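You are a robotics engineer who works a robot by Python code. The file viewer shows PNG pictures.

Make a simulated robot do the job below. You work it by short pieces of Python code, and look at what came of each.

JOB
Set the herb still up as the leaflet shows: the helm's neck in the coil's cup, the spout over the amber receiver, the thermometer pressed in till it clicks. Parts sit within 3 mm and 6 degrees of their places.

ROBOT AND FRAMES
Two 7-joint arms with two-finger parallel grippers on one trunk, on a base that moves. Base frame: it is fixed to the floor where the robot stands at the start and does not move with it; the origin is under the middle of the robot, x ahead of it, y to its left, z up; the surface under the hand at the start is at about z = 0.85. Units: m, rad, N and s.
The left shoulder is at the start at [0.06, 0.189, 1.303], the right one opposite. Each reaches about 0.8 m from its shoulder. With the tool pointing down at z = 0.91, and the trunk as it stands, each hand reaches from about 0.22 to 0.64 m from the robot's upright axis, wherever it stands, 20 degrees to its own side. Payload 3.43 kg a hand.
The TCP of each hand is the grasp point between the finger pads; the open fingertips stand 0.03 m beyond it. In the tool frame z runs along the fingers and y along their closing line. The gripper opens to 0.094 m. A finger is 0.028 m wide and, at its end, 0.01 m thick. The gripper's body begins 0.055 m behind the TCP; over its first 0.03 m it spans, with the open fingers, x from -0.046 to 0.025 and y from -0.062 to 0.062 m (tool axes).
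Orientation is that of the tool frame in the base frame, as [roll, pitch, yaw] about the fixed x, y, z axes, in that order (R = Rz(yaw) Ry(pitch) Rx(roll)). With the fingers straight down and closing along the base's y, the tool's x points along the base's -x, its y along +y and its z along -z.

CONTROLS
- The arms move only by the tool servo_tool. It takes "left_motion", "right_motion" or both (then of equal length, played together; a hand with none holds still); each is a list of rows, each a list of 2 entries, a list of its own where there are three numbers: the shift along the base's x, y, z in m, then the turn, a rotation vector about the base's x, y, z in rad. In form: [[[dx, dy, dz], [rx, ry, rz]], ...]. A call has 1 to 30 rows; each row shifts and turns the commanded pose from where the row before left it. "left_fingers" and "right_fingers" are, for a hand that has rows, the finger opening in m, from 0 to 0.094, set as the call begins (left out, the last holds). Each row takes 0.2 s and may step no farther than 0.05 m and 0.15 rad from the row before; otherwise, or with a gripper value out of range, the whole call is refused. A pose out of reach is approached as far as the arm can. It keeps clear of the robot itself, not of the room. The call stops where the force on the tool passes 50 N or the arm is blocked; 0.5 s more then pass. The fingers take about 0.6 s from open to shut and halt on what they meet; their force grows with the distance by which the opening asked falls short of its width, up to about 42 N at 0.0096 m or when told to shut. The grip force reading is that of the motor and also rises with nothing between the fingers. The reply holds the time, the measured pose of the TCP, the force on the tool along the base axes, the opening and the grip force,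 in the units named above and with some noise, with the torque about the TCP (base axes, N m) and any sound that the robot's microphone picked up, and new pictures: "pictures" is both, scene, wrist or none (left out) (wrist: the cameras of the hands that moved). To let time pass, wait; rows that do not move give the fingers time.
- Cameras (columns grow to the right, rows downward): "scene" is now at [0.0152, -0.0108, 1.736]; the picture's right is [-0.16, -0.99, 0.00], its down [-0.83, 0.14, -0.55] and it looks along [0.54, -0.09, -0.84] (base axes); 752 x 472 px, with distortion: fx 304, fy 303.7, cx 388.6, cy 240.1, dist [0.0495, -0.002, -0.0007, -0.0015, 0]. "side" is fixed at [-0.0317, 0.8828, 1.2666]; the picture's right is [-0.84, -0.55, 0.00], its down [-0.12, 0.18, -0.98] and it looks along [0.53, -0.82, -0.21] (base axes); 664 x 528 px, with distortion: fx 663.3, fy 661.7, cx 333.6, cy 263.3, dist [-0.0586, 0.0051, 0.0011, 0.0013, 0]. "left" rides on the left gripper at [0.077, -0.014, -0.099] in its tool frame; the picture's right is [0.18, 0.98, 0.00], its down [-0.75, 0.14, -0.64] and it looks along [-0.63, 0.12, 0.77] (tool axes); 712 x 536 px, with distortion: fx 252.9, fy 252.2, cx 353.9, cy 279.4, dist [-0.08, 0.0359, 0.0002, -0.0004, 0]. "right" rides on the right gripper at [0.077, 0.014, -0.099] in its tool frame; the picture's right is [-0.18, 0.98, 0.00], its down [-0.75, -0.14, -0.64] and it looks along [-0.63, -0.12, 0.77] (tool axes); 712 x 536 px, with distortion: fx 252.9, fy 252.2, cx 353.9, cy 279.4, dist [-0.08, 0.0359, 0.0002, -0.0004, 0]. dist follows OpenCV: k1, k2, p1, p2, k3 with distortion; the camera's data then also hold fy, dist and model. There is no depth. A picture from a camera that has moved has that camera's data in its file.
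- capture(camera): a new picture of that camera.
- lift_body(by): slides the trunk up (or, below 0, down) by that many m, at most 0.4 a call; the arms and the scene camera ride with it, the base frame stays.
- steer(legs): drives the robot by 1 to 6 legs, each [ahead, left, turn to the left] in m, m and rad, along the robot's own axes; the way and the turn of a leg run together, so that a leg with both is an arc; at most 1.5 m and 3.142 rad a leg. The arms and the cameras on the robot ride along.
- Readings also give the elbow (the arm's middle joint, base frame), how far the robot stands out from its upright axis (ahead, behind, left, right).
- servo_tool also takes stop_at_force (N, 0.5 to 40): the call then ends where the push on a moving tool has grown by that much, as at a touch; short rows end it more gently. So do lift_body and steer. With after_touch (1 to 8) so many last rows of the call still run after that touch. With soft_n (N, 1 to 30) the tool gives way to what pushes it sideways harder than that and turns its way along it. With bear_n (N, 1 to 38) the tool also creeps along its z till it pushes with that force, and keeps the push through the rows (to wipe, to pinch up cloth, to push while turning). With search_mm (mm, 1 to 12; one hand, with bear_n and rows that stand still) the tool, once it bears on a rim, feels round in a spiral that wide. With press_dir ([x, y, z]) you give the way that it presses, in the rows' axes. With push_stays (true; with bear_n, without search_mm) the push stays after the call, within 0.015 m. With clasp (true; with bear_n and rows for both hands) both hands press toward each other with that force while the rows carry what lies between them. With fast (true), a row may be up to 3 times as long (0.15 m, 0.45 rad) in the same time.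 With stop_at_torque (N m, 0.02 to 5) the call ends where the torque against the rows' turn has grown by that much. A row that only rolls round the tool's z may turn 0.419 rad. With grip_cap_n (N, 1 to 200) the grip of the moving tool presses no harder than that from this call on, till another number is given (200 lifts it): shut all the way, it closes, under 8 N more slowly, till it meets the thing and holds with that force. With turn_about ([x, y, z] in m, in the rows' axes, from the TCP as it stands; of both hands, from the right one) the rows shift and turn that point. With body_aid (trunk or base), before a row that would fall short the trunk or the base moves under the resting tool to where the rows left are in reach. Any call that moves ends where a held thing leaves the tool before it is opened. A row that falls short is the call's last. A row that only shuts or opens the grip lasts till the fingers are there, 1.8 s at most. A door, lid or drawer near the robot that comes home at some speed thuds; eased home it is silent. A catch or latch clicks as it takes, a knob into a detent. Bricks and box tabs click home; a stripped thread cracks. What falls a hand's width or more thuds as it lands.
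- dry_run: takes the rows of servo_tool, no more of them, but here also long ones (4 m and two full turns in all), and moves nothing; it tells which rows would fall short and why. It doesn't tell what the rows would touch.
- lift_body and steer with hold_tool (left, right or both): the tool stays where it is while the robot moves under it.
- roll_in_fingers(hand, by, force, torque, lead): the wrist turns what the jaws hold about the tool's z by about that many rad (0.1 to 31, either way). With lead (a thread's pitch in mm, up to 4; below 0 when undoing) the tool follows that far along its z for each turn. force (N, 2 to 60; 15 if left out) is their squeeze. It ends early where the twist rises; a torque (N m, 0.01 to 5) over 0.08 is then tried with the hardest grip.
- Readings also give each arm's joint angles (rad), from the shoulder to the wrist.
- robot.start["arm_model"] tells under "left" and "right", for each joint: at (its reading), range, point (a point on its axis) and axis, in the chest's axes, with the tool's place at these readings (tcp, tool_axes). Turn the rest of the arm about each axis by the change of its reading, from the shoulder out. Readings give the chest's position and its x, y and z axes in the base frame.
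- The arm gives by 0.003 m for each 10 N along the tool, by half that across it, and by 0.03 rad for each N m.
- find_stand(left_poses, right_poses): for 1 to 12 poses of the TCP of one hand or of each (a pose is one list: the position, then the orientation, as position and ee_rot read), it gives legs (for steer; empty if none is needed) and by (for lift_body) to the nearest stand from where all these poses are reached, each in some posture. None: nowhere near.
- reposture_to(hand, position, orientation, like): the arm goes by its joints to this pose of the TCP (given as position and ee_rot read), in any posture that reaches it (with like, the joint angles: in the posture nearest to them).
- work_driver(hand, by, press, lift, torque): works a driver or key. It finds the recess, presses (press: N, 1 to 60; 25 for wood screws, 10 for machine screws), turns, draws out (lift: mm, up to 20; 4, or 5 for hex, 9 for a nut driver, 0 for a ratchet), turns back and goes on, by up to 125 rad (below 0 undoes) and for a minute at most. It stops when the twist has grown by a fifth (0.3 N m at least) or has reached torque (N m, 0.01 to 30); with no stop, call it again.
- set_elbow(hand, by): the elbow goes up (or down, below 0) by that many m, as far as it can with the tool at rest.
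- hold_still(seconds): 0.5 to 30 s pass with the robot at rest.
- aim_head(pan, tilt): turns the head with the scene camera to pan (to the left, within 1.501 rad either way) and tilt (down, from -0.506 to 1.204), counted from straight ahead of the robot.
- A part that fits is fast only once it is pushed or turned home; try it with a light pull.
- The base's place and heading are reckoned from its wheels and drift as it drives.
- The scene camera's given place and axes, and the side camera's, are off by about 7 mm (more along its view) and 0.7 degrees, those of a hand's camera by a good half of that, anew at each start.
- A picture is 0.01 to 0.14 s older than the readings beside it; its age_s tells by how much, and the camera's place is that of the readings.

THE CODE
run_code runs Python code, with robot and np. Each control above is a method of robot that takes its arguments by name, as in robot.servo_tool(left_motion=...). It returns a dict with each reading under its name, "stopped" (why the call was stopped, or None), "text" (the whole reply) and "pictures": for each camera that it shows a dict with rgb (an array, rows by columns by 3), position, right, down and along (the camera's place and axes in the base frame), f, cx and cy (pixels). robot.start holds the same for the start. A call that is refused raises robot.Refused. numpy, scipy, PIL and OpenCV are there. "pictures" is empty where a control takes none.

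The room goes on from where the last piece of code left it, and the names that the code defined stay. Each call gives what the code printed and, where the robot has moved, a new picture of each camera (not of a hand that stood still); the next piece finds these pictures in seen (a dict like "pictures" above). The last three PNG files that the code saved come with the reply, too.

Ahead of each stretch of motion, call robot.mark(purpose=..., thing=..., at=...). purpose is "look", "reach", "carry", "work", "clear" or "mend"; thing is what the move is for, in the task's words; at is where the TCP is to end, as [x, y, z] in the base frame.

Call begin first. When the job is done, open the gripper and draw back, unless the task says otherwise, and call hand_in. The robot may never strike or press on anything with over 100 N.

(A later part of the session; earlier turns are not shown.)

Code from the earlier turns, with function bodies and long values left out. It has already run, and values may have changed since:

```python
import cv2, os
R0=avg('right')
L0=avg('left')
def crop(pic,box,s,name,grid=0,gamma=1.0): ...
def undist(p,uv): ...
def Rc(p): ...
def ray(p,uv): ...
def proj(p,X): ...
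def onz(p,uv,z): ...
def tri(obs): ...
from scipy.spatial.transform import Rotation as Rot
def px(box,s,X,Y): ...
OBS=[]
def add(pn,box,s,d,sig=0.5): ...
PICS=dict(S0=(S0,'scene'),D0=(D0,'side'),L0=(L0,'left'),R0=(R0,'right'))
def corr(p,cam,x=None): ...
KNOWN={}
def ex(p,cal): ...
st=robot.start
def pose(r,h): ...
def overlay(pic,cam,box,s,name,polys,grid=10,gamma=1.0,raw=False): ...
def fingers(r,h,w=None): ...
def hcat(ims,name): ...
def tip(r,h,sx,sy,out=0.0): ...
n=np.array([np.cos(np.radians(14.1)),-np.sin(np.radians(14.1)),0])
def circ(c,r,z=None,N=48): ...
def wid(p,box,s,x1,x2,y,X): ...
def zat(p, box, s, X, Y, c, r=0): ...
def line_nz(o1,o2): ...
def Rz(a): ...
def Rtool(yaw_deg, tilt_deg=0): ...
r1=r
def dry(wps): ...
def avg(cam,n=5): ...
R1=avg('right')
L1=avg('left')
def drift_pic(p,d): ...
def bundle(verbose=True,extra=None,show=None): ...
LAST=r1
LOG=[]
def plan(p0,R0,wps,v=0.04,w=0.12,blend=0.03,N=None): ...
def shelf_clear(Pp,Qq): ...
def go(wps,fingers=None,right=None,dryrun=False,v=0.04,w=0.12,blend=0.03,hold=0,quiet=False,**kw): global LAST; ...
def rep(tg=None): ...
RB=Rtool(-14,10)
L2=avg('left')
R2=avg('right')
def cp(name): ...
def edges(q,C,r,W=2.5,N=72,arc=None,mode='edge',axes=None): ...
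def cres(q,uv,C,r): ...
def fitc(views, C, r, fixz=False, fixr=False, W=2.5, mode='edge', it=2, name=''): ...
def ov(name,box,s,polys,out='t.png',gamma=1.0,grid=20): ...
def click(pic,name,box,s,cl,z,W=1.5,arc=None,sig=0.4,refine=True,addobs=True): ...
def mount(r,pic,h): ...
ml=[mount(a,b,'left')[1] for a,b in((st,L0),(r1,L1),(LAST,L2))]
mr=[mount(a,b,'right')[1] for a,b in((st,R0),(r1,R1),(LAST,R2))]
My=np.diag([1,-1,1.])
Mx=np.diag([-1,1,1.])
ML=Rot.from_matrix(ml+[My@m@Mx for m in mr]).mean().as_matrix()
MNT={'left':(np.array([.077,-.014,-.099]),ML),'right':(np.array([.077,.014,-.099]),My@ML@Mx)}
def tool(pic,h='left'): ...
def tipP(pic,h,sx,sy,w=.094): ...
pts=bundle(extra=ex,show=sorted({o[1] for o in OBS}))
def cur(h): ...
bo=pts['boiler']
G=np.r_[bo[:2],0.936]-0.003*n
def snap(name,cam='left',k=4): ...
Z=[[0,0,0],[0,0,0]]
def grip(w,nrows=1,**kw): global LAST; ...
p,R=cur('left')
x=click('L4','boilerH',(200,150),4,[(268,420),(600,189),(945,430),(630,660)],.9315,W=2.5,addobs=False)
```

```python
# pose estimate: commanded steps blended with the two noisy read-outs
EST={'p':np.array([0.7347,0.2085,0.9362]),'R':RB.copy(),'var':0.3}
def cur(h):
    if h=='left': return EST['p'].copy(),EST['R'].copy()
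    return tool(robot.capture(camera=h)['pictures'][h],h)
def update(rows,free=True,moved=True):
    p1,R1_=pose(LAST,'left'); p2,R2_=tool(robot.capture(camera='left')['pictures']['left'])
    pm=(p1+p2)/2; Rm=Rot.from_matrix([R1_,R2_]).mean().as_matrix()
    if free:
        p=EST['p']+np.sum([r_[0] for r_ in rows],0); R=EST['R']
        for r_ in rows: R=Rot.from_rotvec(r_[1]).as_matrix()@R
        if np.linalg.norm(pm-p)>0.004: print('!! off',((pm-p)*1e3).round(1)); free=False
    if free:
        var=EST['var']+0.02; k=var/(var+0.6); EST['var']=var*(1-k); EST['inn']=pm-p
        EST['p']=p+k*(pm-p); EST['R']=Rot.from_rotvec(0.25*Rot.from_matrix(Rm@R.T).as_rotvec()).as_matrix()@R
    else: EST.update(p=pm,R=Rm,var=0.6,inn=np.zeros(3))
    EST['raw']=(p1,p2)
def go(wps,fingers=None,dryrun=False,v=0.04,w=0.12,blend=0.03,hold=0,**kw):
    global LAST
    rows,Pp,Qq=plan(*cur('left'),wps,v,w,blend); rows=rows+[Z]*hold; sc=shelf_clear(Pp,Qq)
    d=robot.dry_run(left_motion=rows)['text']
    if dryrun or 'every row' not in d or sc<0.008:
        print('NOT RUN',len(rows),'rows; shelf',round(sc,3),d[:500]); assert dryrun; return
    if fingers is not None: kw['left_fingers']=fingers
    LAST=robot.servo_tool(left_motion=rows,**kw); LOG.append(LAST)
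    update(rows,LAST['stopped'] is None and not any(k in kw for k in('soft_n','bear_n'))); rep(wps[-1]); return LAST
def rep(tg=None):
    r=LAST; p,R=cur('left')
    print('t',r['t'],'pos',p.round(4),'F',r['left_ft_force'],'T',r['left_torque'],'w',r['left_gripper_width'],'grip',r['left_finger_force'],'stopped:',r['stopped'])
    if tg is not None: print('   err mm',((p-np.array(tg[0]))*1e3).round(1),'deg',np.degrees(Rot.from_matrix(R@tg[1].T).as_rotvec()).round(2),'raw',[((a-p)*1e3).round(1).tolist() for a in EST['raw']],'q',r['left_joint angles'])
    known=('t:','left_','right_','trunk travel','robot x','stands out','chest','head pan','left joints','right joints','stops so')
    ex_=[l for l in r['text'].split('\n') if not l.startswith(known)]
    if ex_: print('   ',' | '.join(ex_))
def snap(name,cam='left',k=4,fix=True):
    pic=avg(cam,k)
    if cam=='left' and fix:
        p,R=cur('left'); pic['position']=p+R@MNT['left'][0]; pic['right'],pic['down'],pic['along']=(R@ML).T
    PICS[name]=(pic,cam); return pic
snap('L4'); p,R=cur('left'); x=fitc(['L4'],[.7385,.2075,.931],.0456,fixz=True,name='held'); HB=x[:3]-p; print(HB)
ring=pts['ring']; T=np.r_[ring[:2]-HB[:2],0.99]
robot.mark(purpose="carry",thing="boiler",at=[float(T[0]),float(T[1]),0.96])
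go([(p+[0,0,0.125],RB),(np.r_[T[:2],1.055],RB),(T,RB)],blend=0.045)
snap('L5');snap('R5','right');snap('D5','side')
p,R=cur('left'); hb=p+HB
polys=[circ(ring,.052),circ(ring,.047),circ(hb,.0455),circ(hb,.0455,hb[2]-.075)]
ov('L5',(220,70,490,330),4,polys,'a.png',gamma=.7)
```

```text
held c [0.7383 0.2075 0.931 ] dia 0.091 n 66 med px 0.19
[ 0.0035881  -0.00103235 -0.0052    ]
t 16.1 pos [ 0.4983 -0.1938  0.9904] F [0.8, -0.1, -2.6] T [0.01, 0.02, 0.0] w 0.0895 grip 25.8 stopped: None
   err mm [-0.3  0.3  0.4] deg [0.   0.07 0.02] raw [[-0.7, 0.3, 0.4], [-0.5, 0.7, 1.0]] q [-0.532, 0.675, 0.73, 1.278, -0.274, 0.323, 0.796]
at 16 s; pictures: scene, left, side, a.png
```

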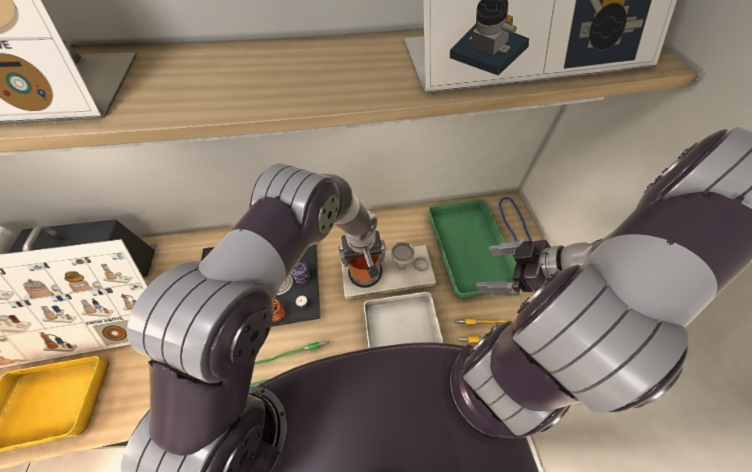

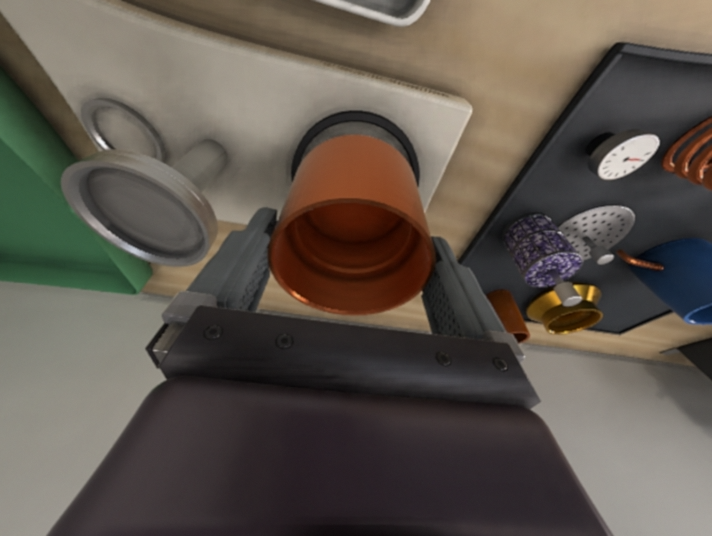

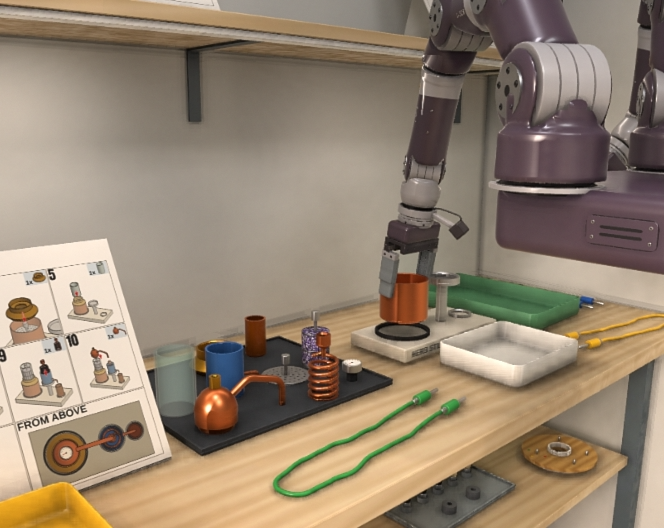

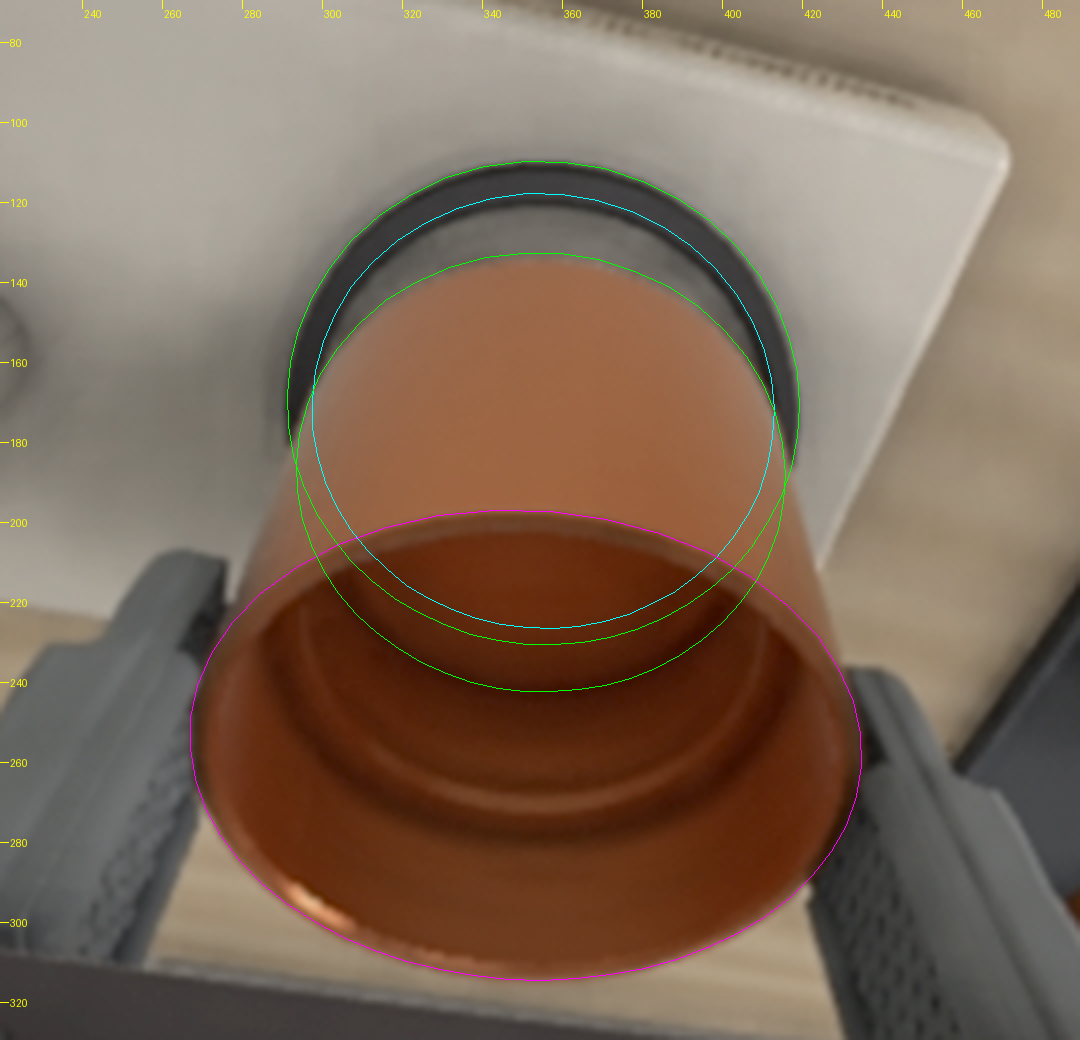

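```python
xo=fitc([('L5',[(85,245)])],ring,.052,fixz=True,name='ring outer')
xi=fitc([('L5',[(100,230)])],np.r_[ring[:2],.885],.046,fixz=True,name='ring inner')
xh=fitc([('L5',[(110,220)])],np.r_[hb[:2],hb[2]-.075],.045,fixz=True,fixr=True,name='boiler foot')
print('held top',hb)
def cyl(name,c,r,z0,z1):
    q=cp(name); d=np.array(c[:2])-q['position'][:2]; D=np.linalg.norm(d); d/=D; s=np.array([-d[1],d[0]]); k=r/D
    out=[circ(c,r,z0),circ(c,r,z1)]
    for sg in(1,-1):
        e=np.array(c[:2])+r*(sg*s*np.sqrt(1-k*k)-d*k); out.append(np.array([np.r_[e,z] for z in np.linspace(z0,z1,6)]))
    return out
hcat([ov('D5',(365,260,445,350),8,cyl('D5',hb,.0453,hb[2]-.075,hb[2])+[circ(ring,.052)],grid=10),ov('R5',(335,130,425,230),7.2,cyl('R5',hb,.0453,hb[2]-.075,hb[2])+[circ(ring,.052)],grid=10)],'a.png')
ov('L5',(40,80,240,280),5,[circ(pts['stand'],.034),circ(pts['sring'],.024),circ(pts['stand'],.011,.88)],'b.png',gamma=.7)
ov('L5',(490,110,712,345),4.5,[[pts[k]] for k in('thermo','sieve','basket','lid','recv','blue')],'c.png',gamma=.7)
os.remove('t.png')
```

```text
ring outer c [ 0.5015 -0.1951  0.8851] dia 0.102 n 32 med px 0.15
ring inner c [ 0.5033 -0.1954  0.885 ] dia 0.092 n 26 med px 0.09
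boiler foot c [ 0.5022 -0.1944  0.9102] dia 0.09 n 22 med px 0.29
held top [ 0.50192003 -0.19483691  0.98517593]
at 16 s; pictures: a.png, b.png, c.png
```

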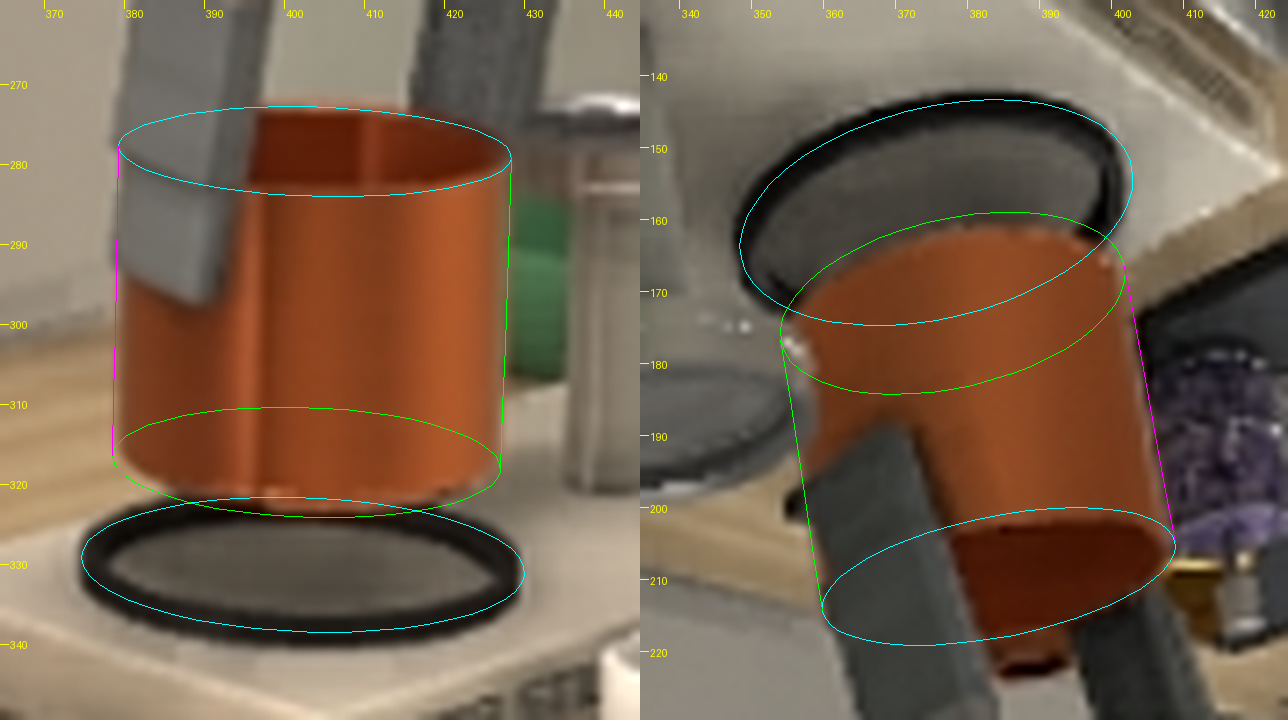

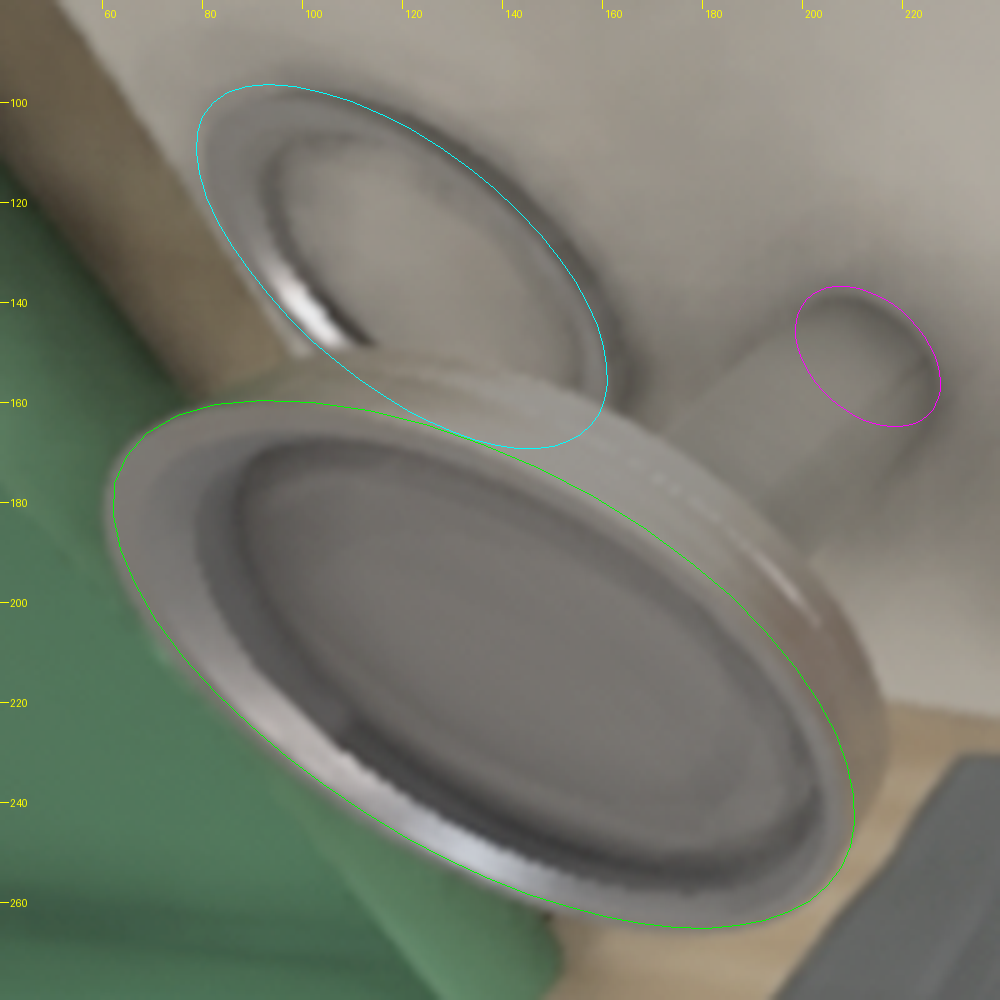

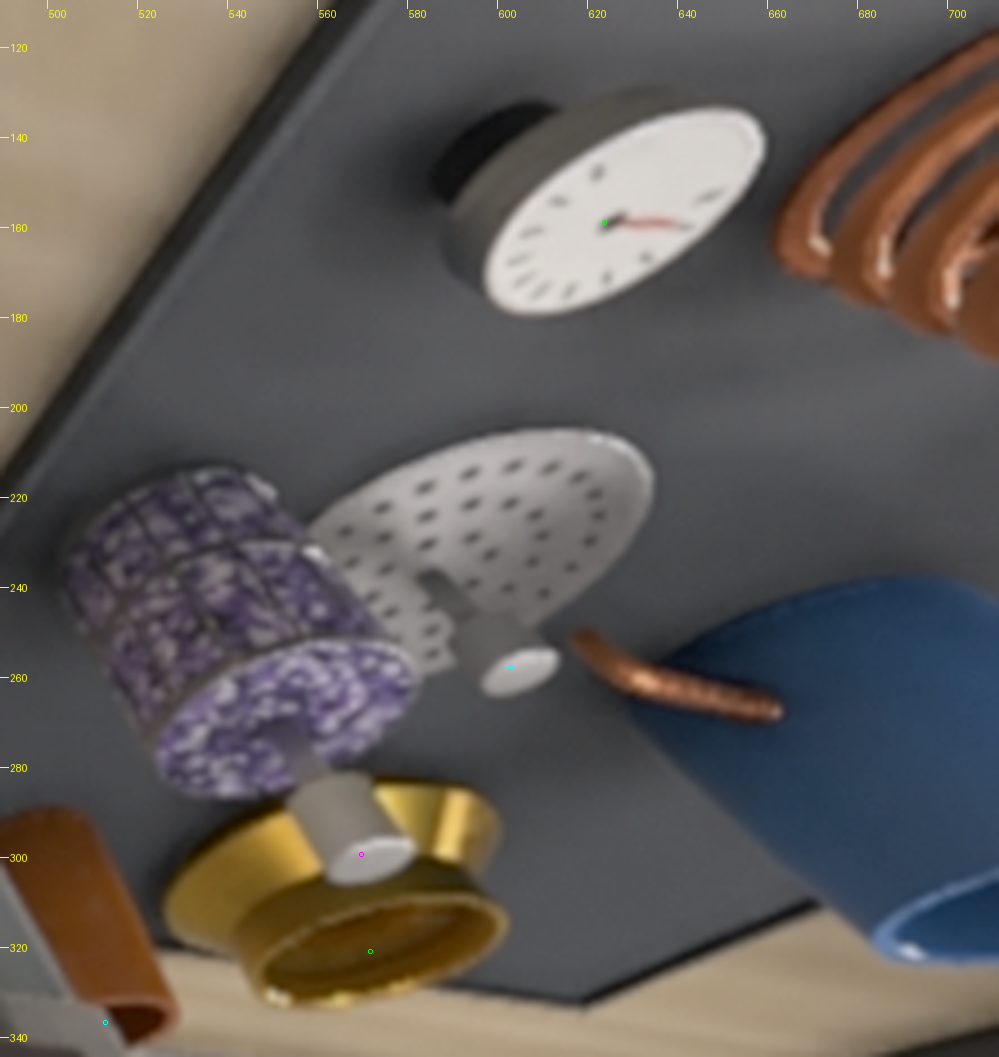

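```python
p,R=cur('left'); T=p+[0.0003,-0.0005,0]
go([(np.r_[T[:2],0.975],RB),(np.r_[T[:2],0.957],RB)],v=0.004,blend=0.005,stop_at_force=4)
snap('L6');snap('R6','right');snap('D6','side')
p,R=cur('left'); hb=p+HB; print(hb)
hcat([ov('D6',(365,270,445,350),8,cyl('D6',ring,.0453,.88,.955)+[circ(ring,.052)],grid=10),ov('R6',(335,130,425,220),7.1,cyl('R6',ring,.0453,.88,.955)+[circ(ring,.052)],grid=10)],'a.png')
ov('L6',(250,100,460,330),4,[],'b.png',gamma=.7); os.remove('t.png')
```

```text
t 18.4 pos [ 0.4983 -0.1947  0.9627] F [2.4, 0.3, -3.0] T [0.05, -0.17, -0.03] w 0.0895 grip 25.4 stopped: stopped in row 9 (left hand): the force on the tool changed by as much as was asked; the commanded pose now lies on the row's line, as far along as the tool got
   err mm [-0.3 -0.4  5.7] deg [ 0.1  -0.04 -0.08] raw [[-0.5, 0.6, -0.8], [0.5, -0.6, 0.8]] q [-0.538, 0.75, 0.752, 1.213, -0.33, 0.29, 0.855]
    stopped in row 9 (left hand): the force on the tool changed by as much as was asked; the commanded pose now lies on the row's line, as far along as the tool got
[ 0.50189496 -0.19569482  0.95746544]
at 18 s; pictures: scene, left, side, a.png, b.png
```

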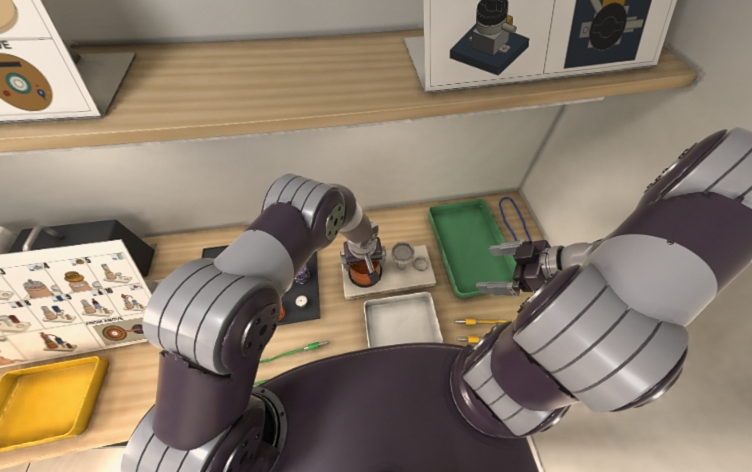

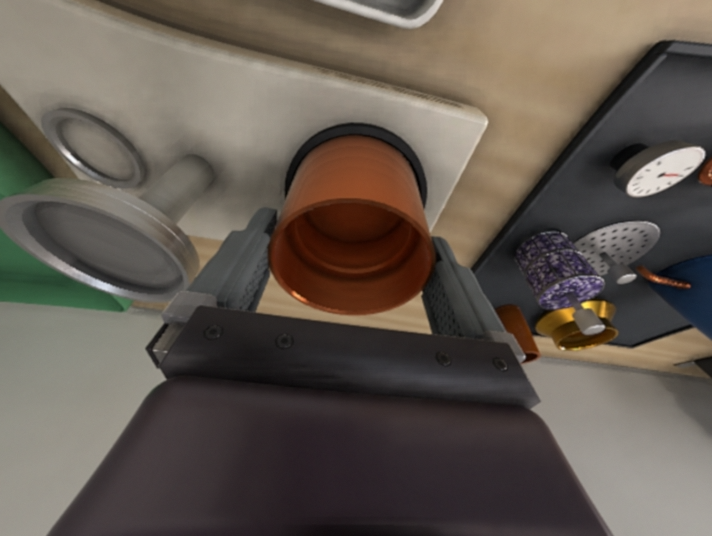

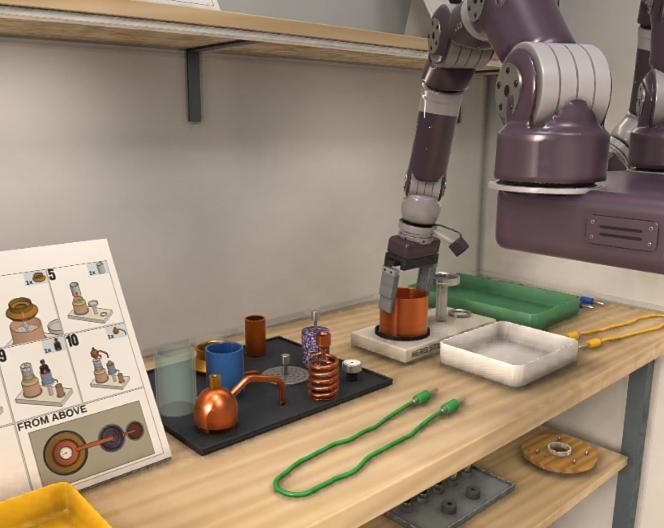

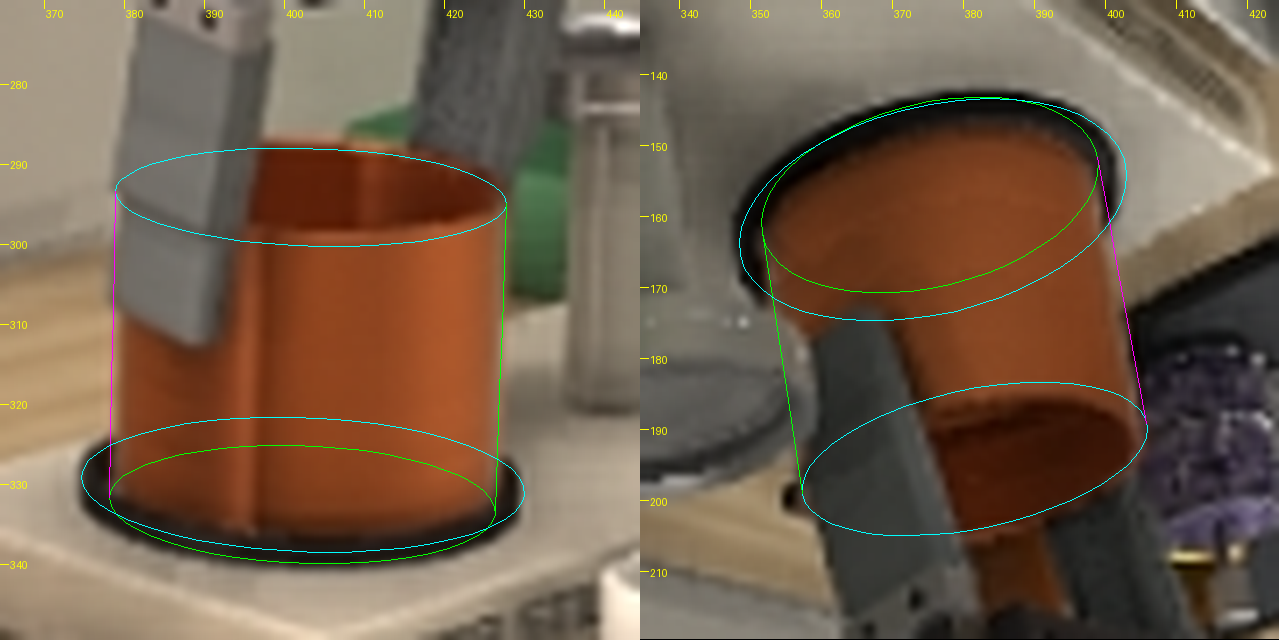

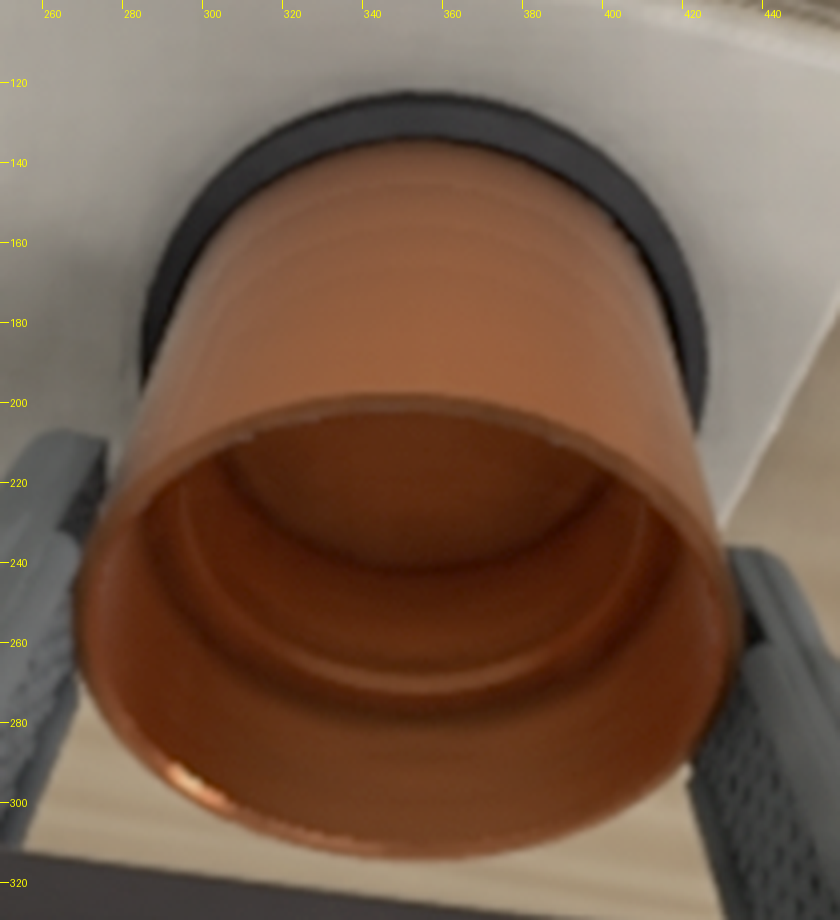

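```python
p,R=cur('left'); T=p+0.0012*n
go([(T-[0,0,0.0005],RB),(np.r_[T[:2],0.957],RB)],v=0.0015,blend=0.001,stop_at_force=6)
snap('L6');snap('R6','right');snap('D6','side')
p,R=cur('left'); hb=p+HB; print(hb)
hcat([ov('D6',(365,270,445,350),8,cyl('D6',ring,.0453,.88,.955)+[circ(ring,.052)],grid=10),ov('R6',(335,130,425,220),7.1,cyl('R6',ring,.0453,.88,.955)+[circ(ring,.052)],grid=10)],'a.png')
os.remove('t.png')
```

```text
t 20.2 pos [ 0.4995 -0.196   0.9608] F [-0.4, -0.3, -2.1] T [0.06, 0.01, -0.02] w 0.0895 grip 25.2 stopped: stopped in row 6 (left hand): the force on the tool changed by as much as was asked; the commanded pose now lies on the row's line, as far along as the tool got
   err mm [-0.  -1.   3.8] deg [ 0.14  0.04 -0.02] raw [[-0.2, 0.1, -0.4], [0.2, -0.1, 0.4]] q [-0.534, 0.768, 0.74, 1.204, -0.312, 0.295, 0.834]
    stopped in row 6 (left hand): the force on the tool changed by as much as was asked; the commanded pose now lies on the row's line, as far along as the tool got
[ 0.50304551 -0.19699868  0.95556079]
at 20 s; pictures: scene, side, a.png
```

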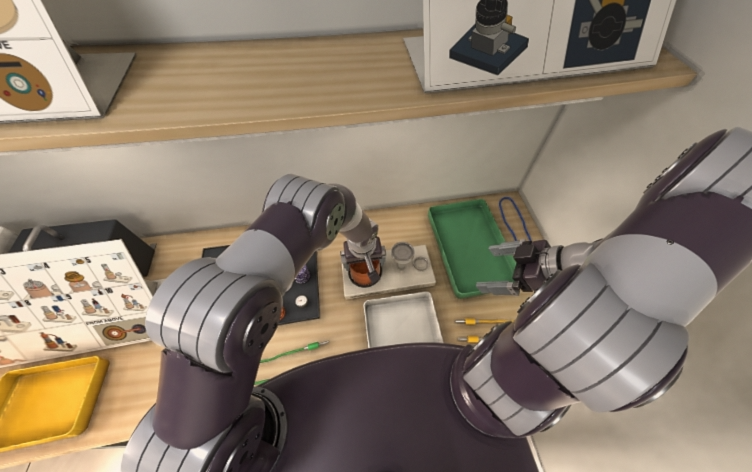

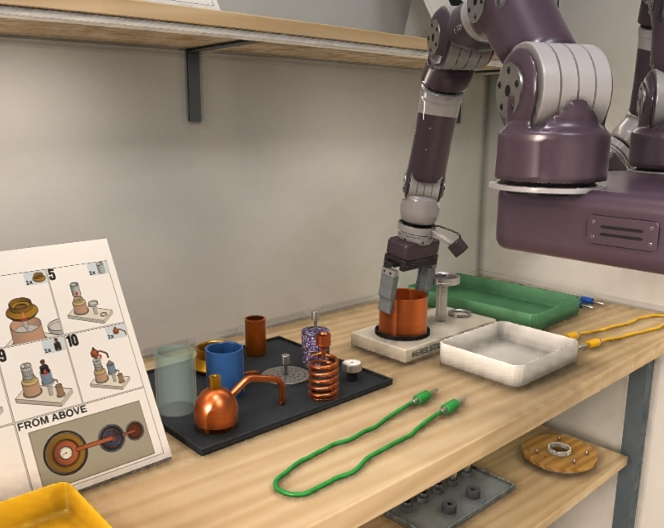

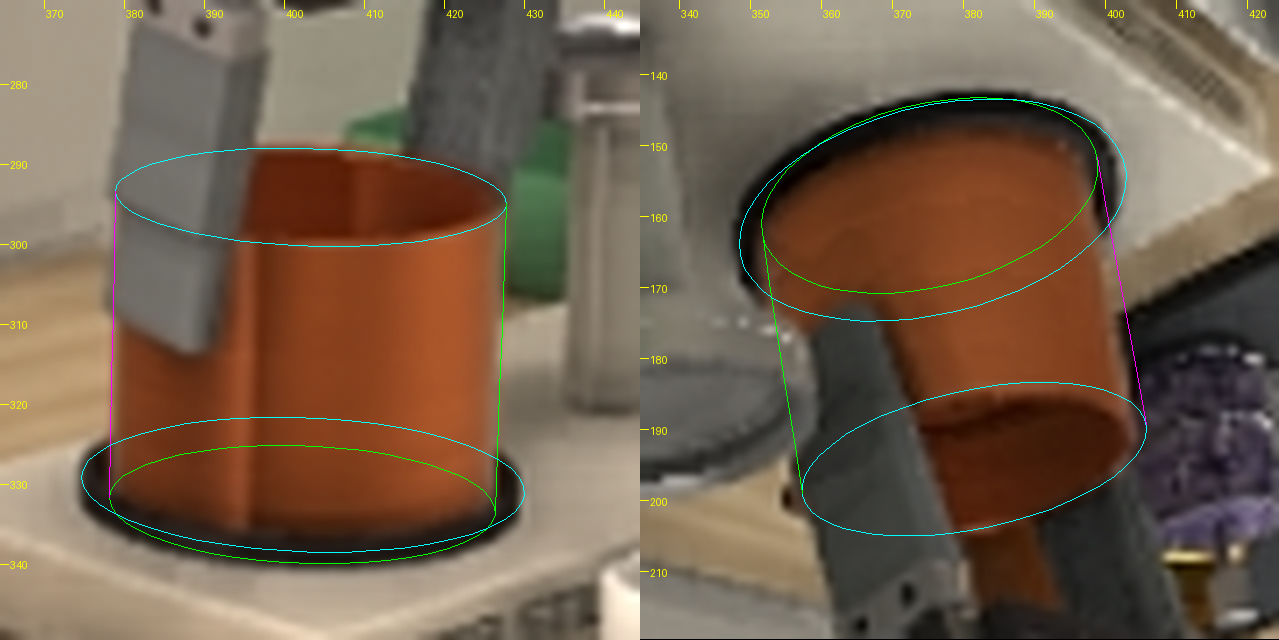

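```python
def update(rows,free=True,stopped=False):
    p1,R1_=pose(LAST,'left'); p2,R2_=tool(robot.capture(camera='left')['pictures']['left'])
    pm=(p1+p2)/2; Rm=Rot.from_matrix([R1_,R2_]).mean().as_matrix()
    path=EST['p']+np.r_[np.zeros((1,3)),np.cumsum([r_[0] for r_ in rows],0)]; R=EST['R']
    for r_ in rows: R=Rot.from_rotvec(r_[1]).as_matrix()@R
    p=path[-1]
    if LAST['stopped'] and "row's line" in LAST['stopped']:
        s=np.linspace(0,len(path)-1,2000); D=np.array([np.interp(s,np.arange(len(path)),path[:,i]) for i in range(3)]).T
        p=D[np.argmin(np.linalg.norm(D-pm,axis=1))]; free=True; EST['var']+=0.1
    if free and np.linalg.norm(pm-p)>0.004: print('!! off',((pm-p)*1e3).round(1)); free=False
    if free:
        var=EST['var']+0.02; k=var/(var+0.8); EST['var']=var*(1-k)
        EST['p']=p+k*(pm-p); EST['R']=Rot.from_rotvec(0.25*Rot.from_matrix(Rm@R.T).as_rotvec()).as_matrix()@R
    else: EST.update(p=pm,R=Rm,var=0.7)
    EST['raw']=(p1,p2)
EST['p']=np.array([0.4997,-0.1951,0.9608]); EST['var']=0.3
robot.mark(purpose="clear",thing="boiler",at=[0.4997,-0.1951,1.02])
grip(0.094)
R0v=Rtool(-14); sv=pts['sieve']; p,R=cur('left')
robot.mark(purpose="reach",thing="sieve",at=[float(sv[0]),float(sv[1]),0.904])
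go([(p+[0,0,0.075],RB),(np.r_[sv[:2],1.0],R0v)],blend=0.03)
snap('L7');snap('R7','right');snap('D7','side');snap('S7','scene')
hcat([ov('D7',(365,270,445,350),8,cyl('D7',ring,.0453,.88,.955)+[circ(ring,.052)],grid=10),ov('R7',(335,130,425,220),7.1,cyl('R7',ring,.0453,.88,.955)+[circ(ring,.052)],grid=10)],'a.png')
ov('L7',(0,0,712,320),2,[[pts[k]] for k in('thermo','sieve','basket','lid','recv','blue','glass','helm')]+[circ(ring,.0453,.955)],'b.png',gamma=.7,grid=50)
os.remove('t.png')
```

```text
t 21.4 pos [ 0.4997 -0.1951  0.9608] F [0.8, 0.9, -0.2] T [0.02, 0.01, 0.03] w 0.0939 grip 0.1 stopped: None
t 24.6 pos [0.5882 0.0562 0.9999] F [1.4, 0.6, 0.3] T [0.0, -0.01, -0.02] w 0.0939 grip 0.0 stopped: None
   err mm [-0.5 -0.1 -0.1] deg [-0.11 -0.01 -0.01] raw [[-1.3, -0.5, -0.7], [-1.1, 0.1, 0.4]] q [0.133, 0.693, 0.642, 1.333, 0.017, 0.471, -0.14]
at 25 s; pictures: scene, left, side, a.png, b.png
```

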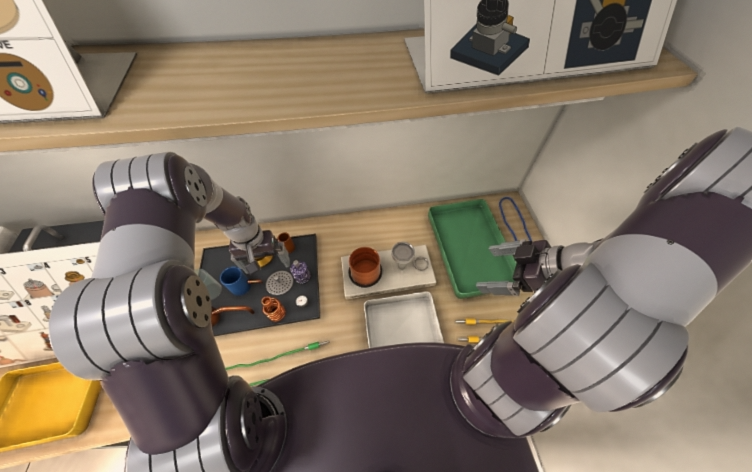

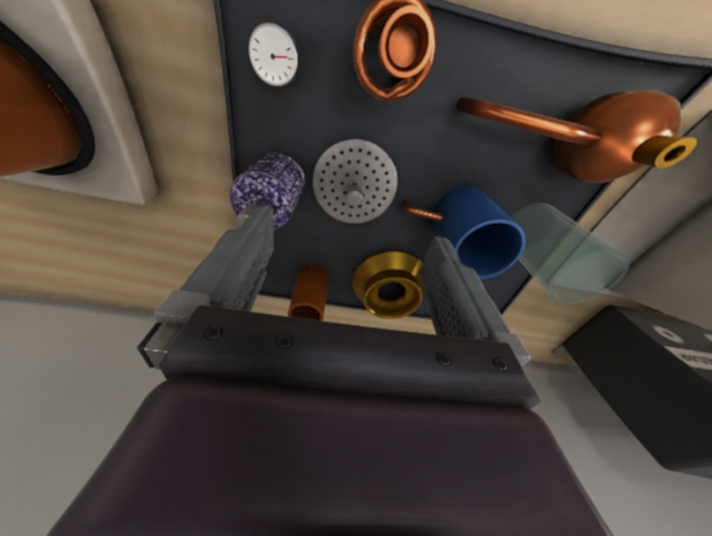

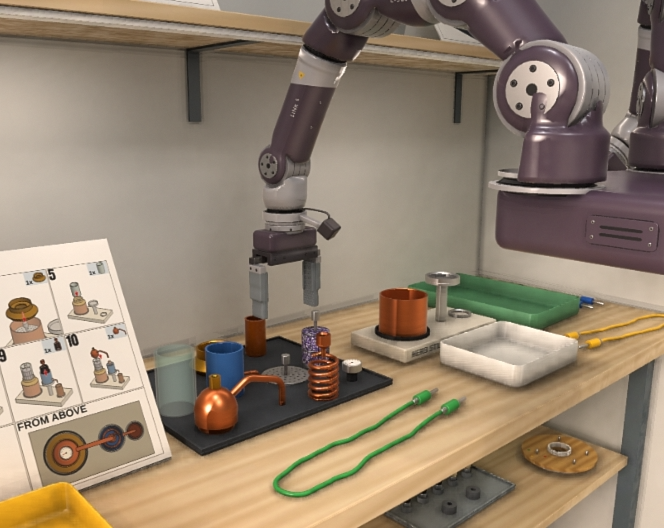

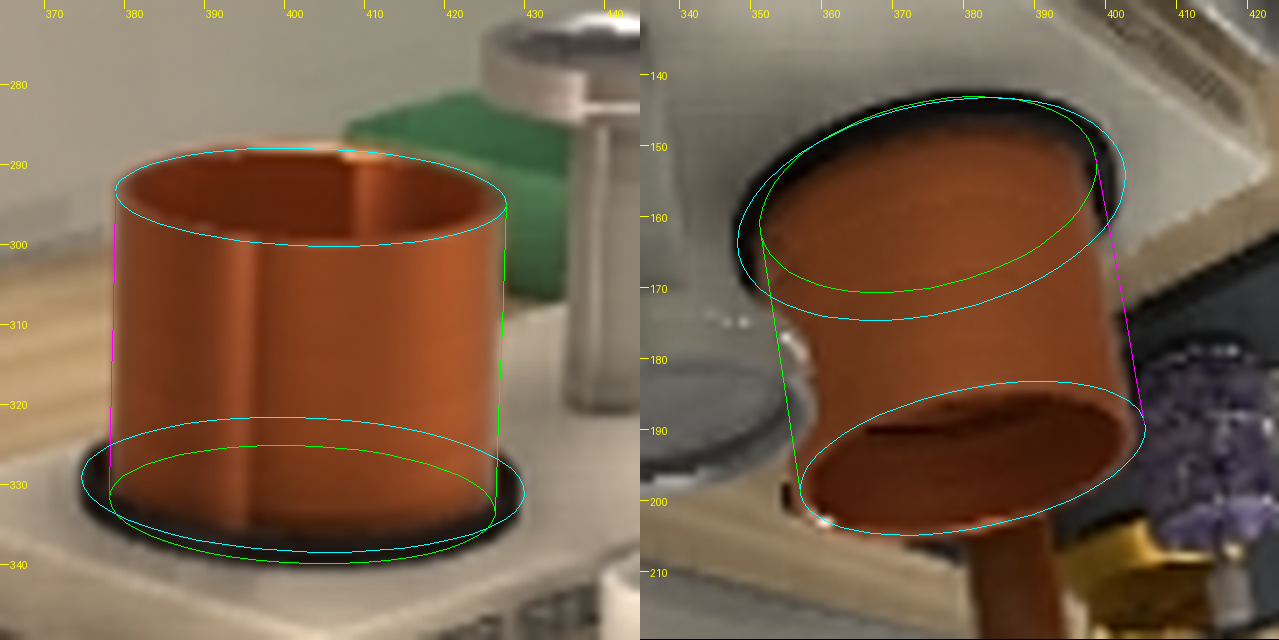

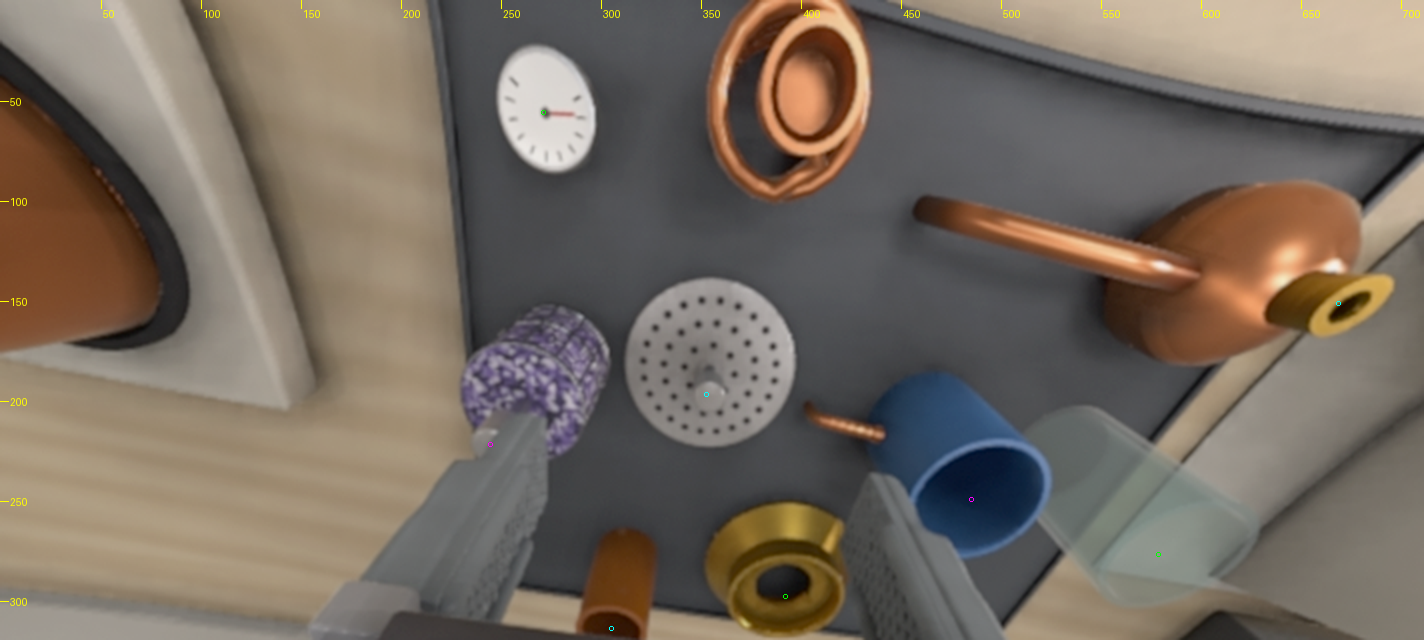

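```python
ov('L7',(235,0,475,235),5,[],'a.png',gamma=.8)
ov('L7',(440,75,712,320),5,[],'b.png',gamma=.7)
```

```text
at 25 s; pictures: a.png, b.png
```

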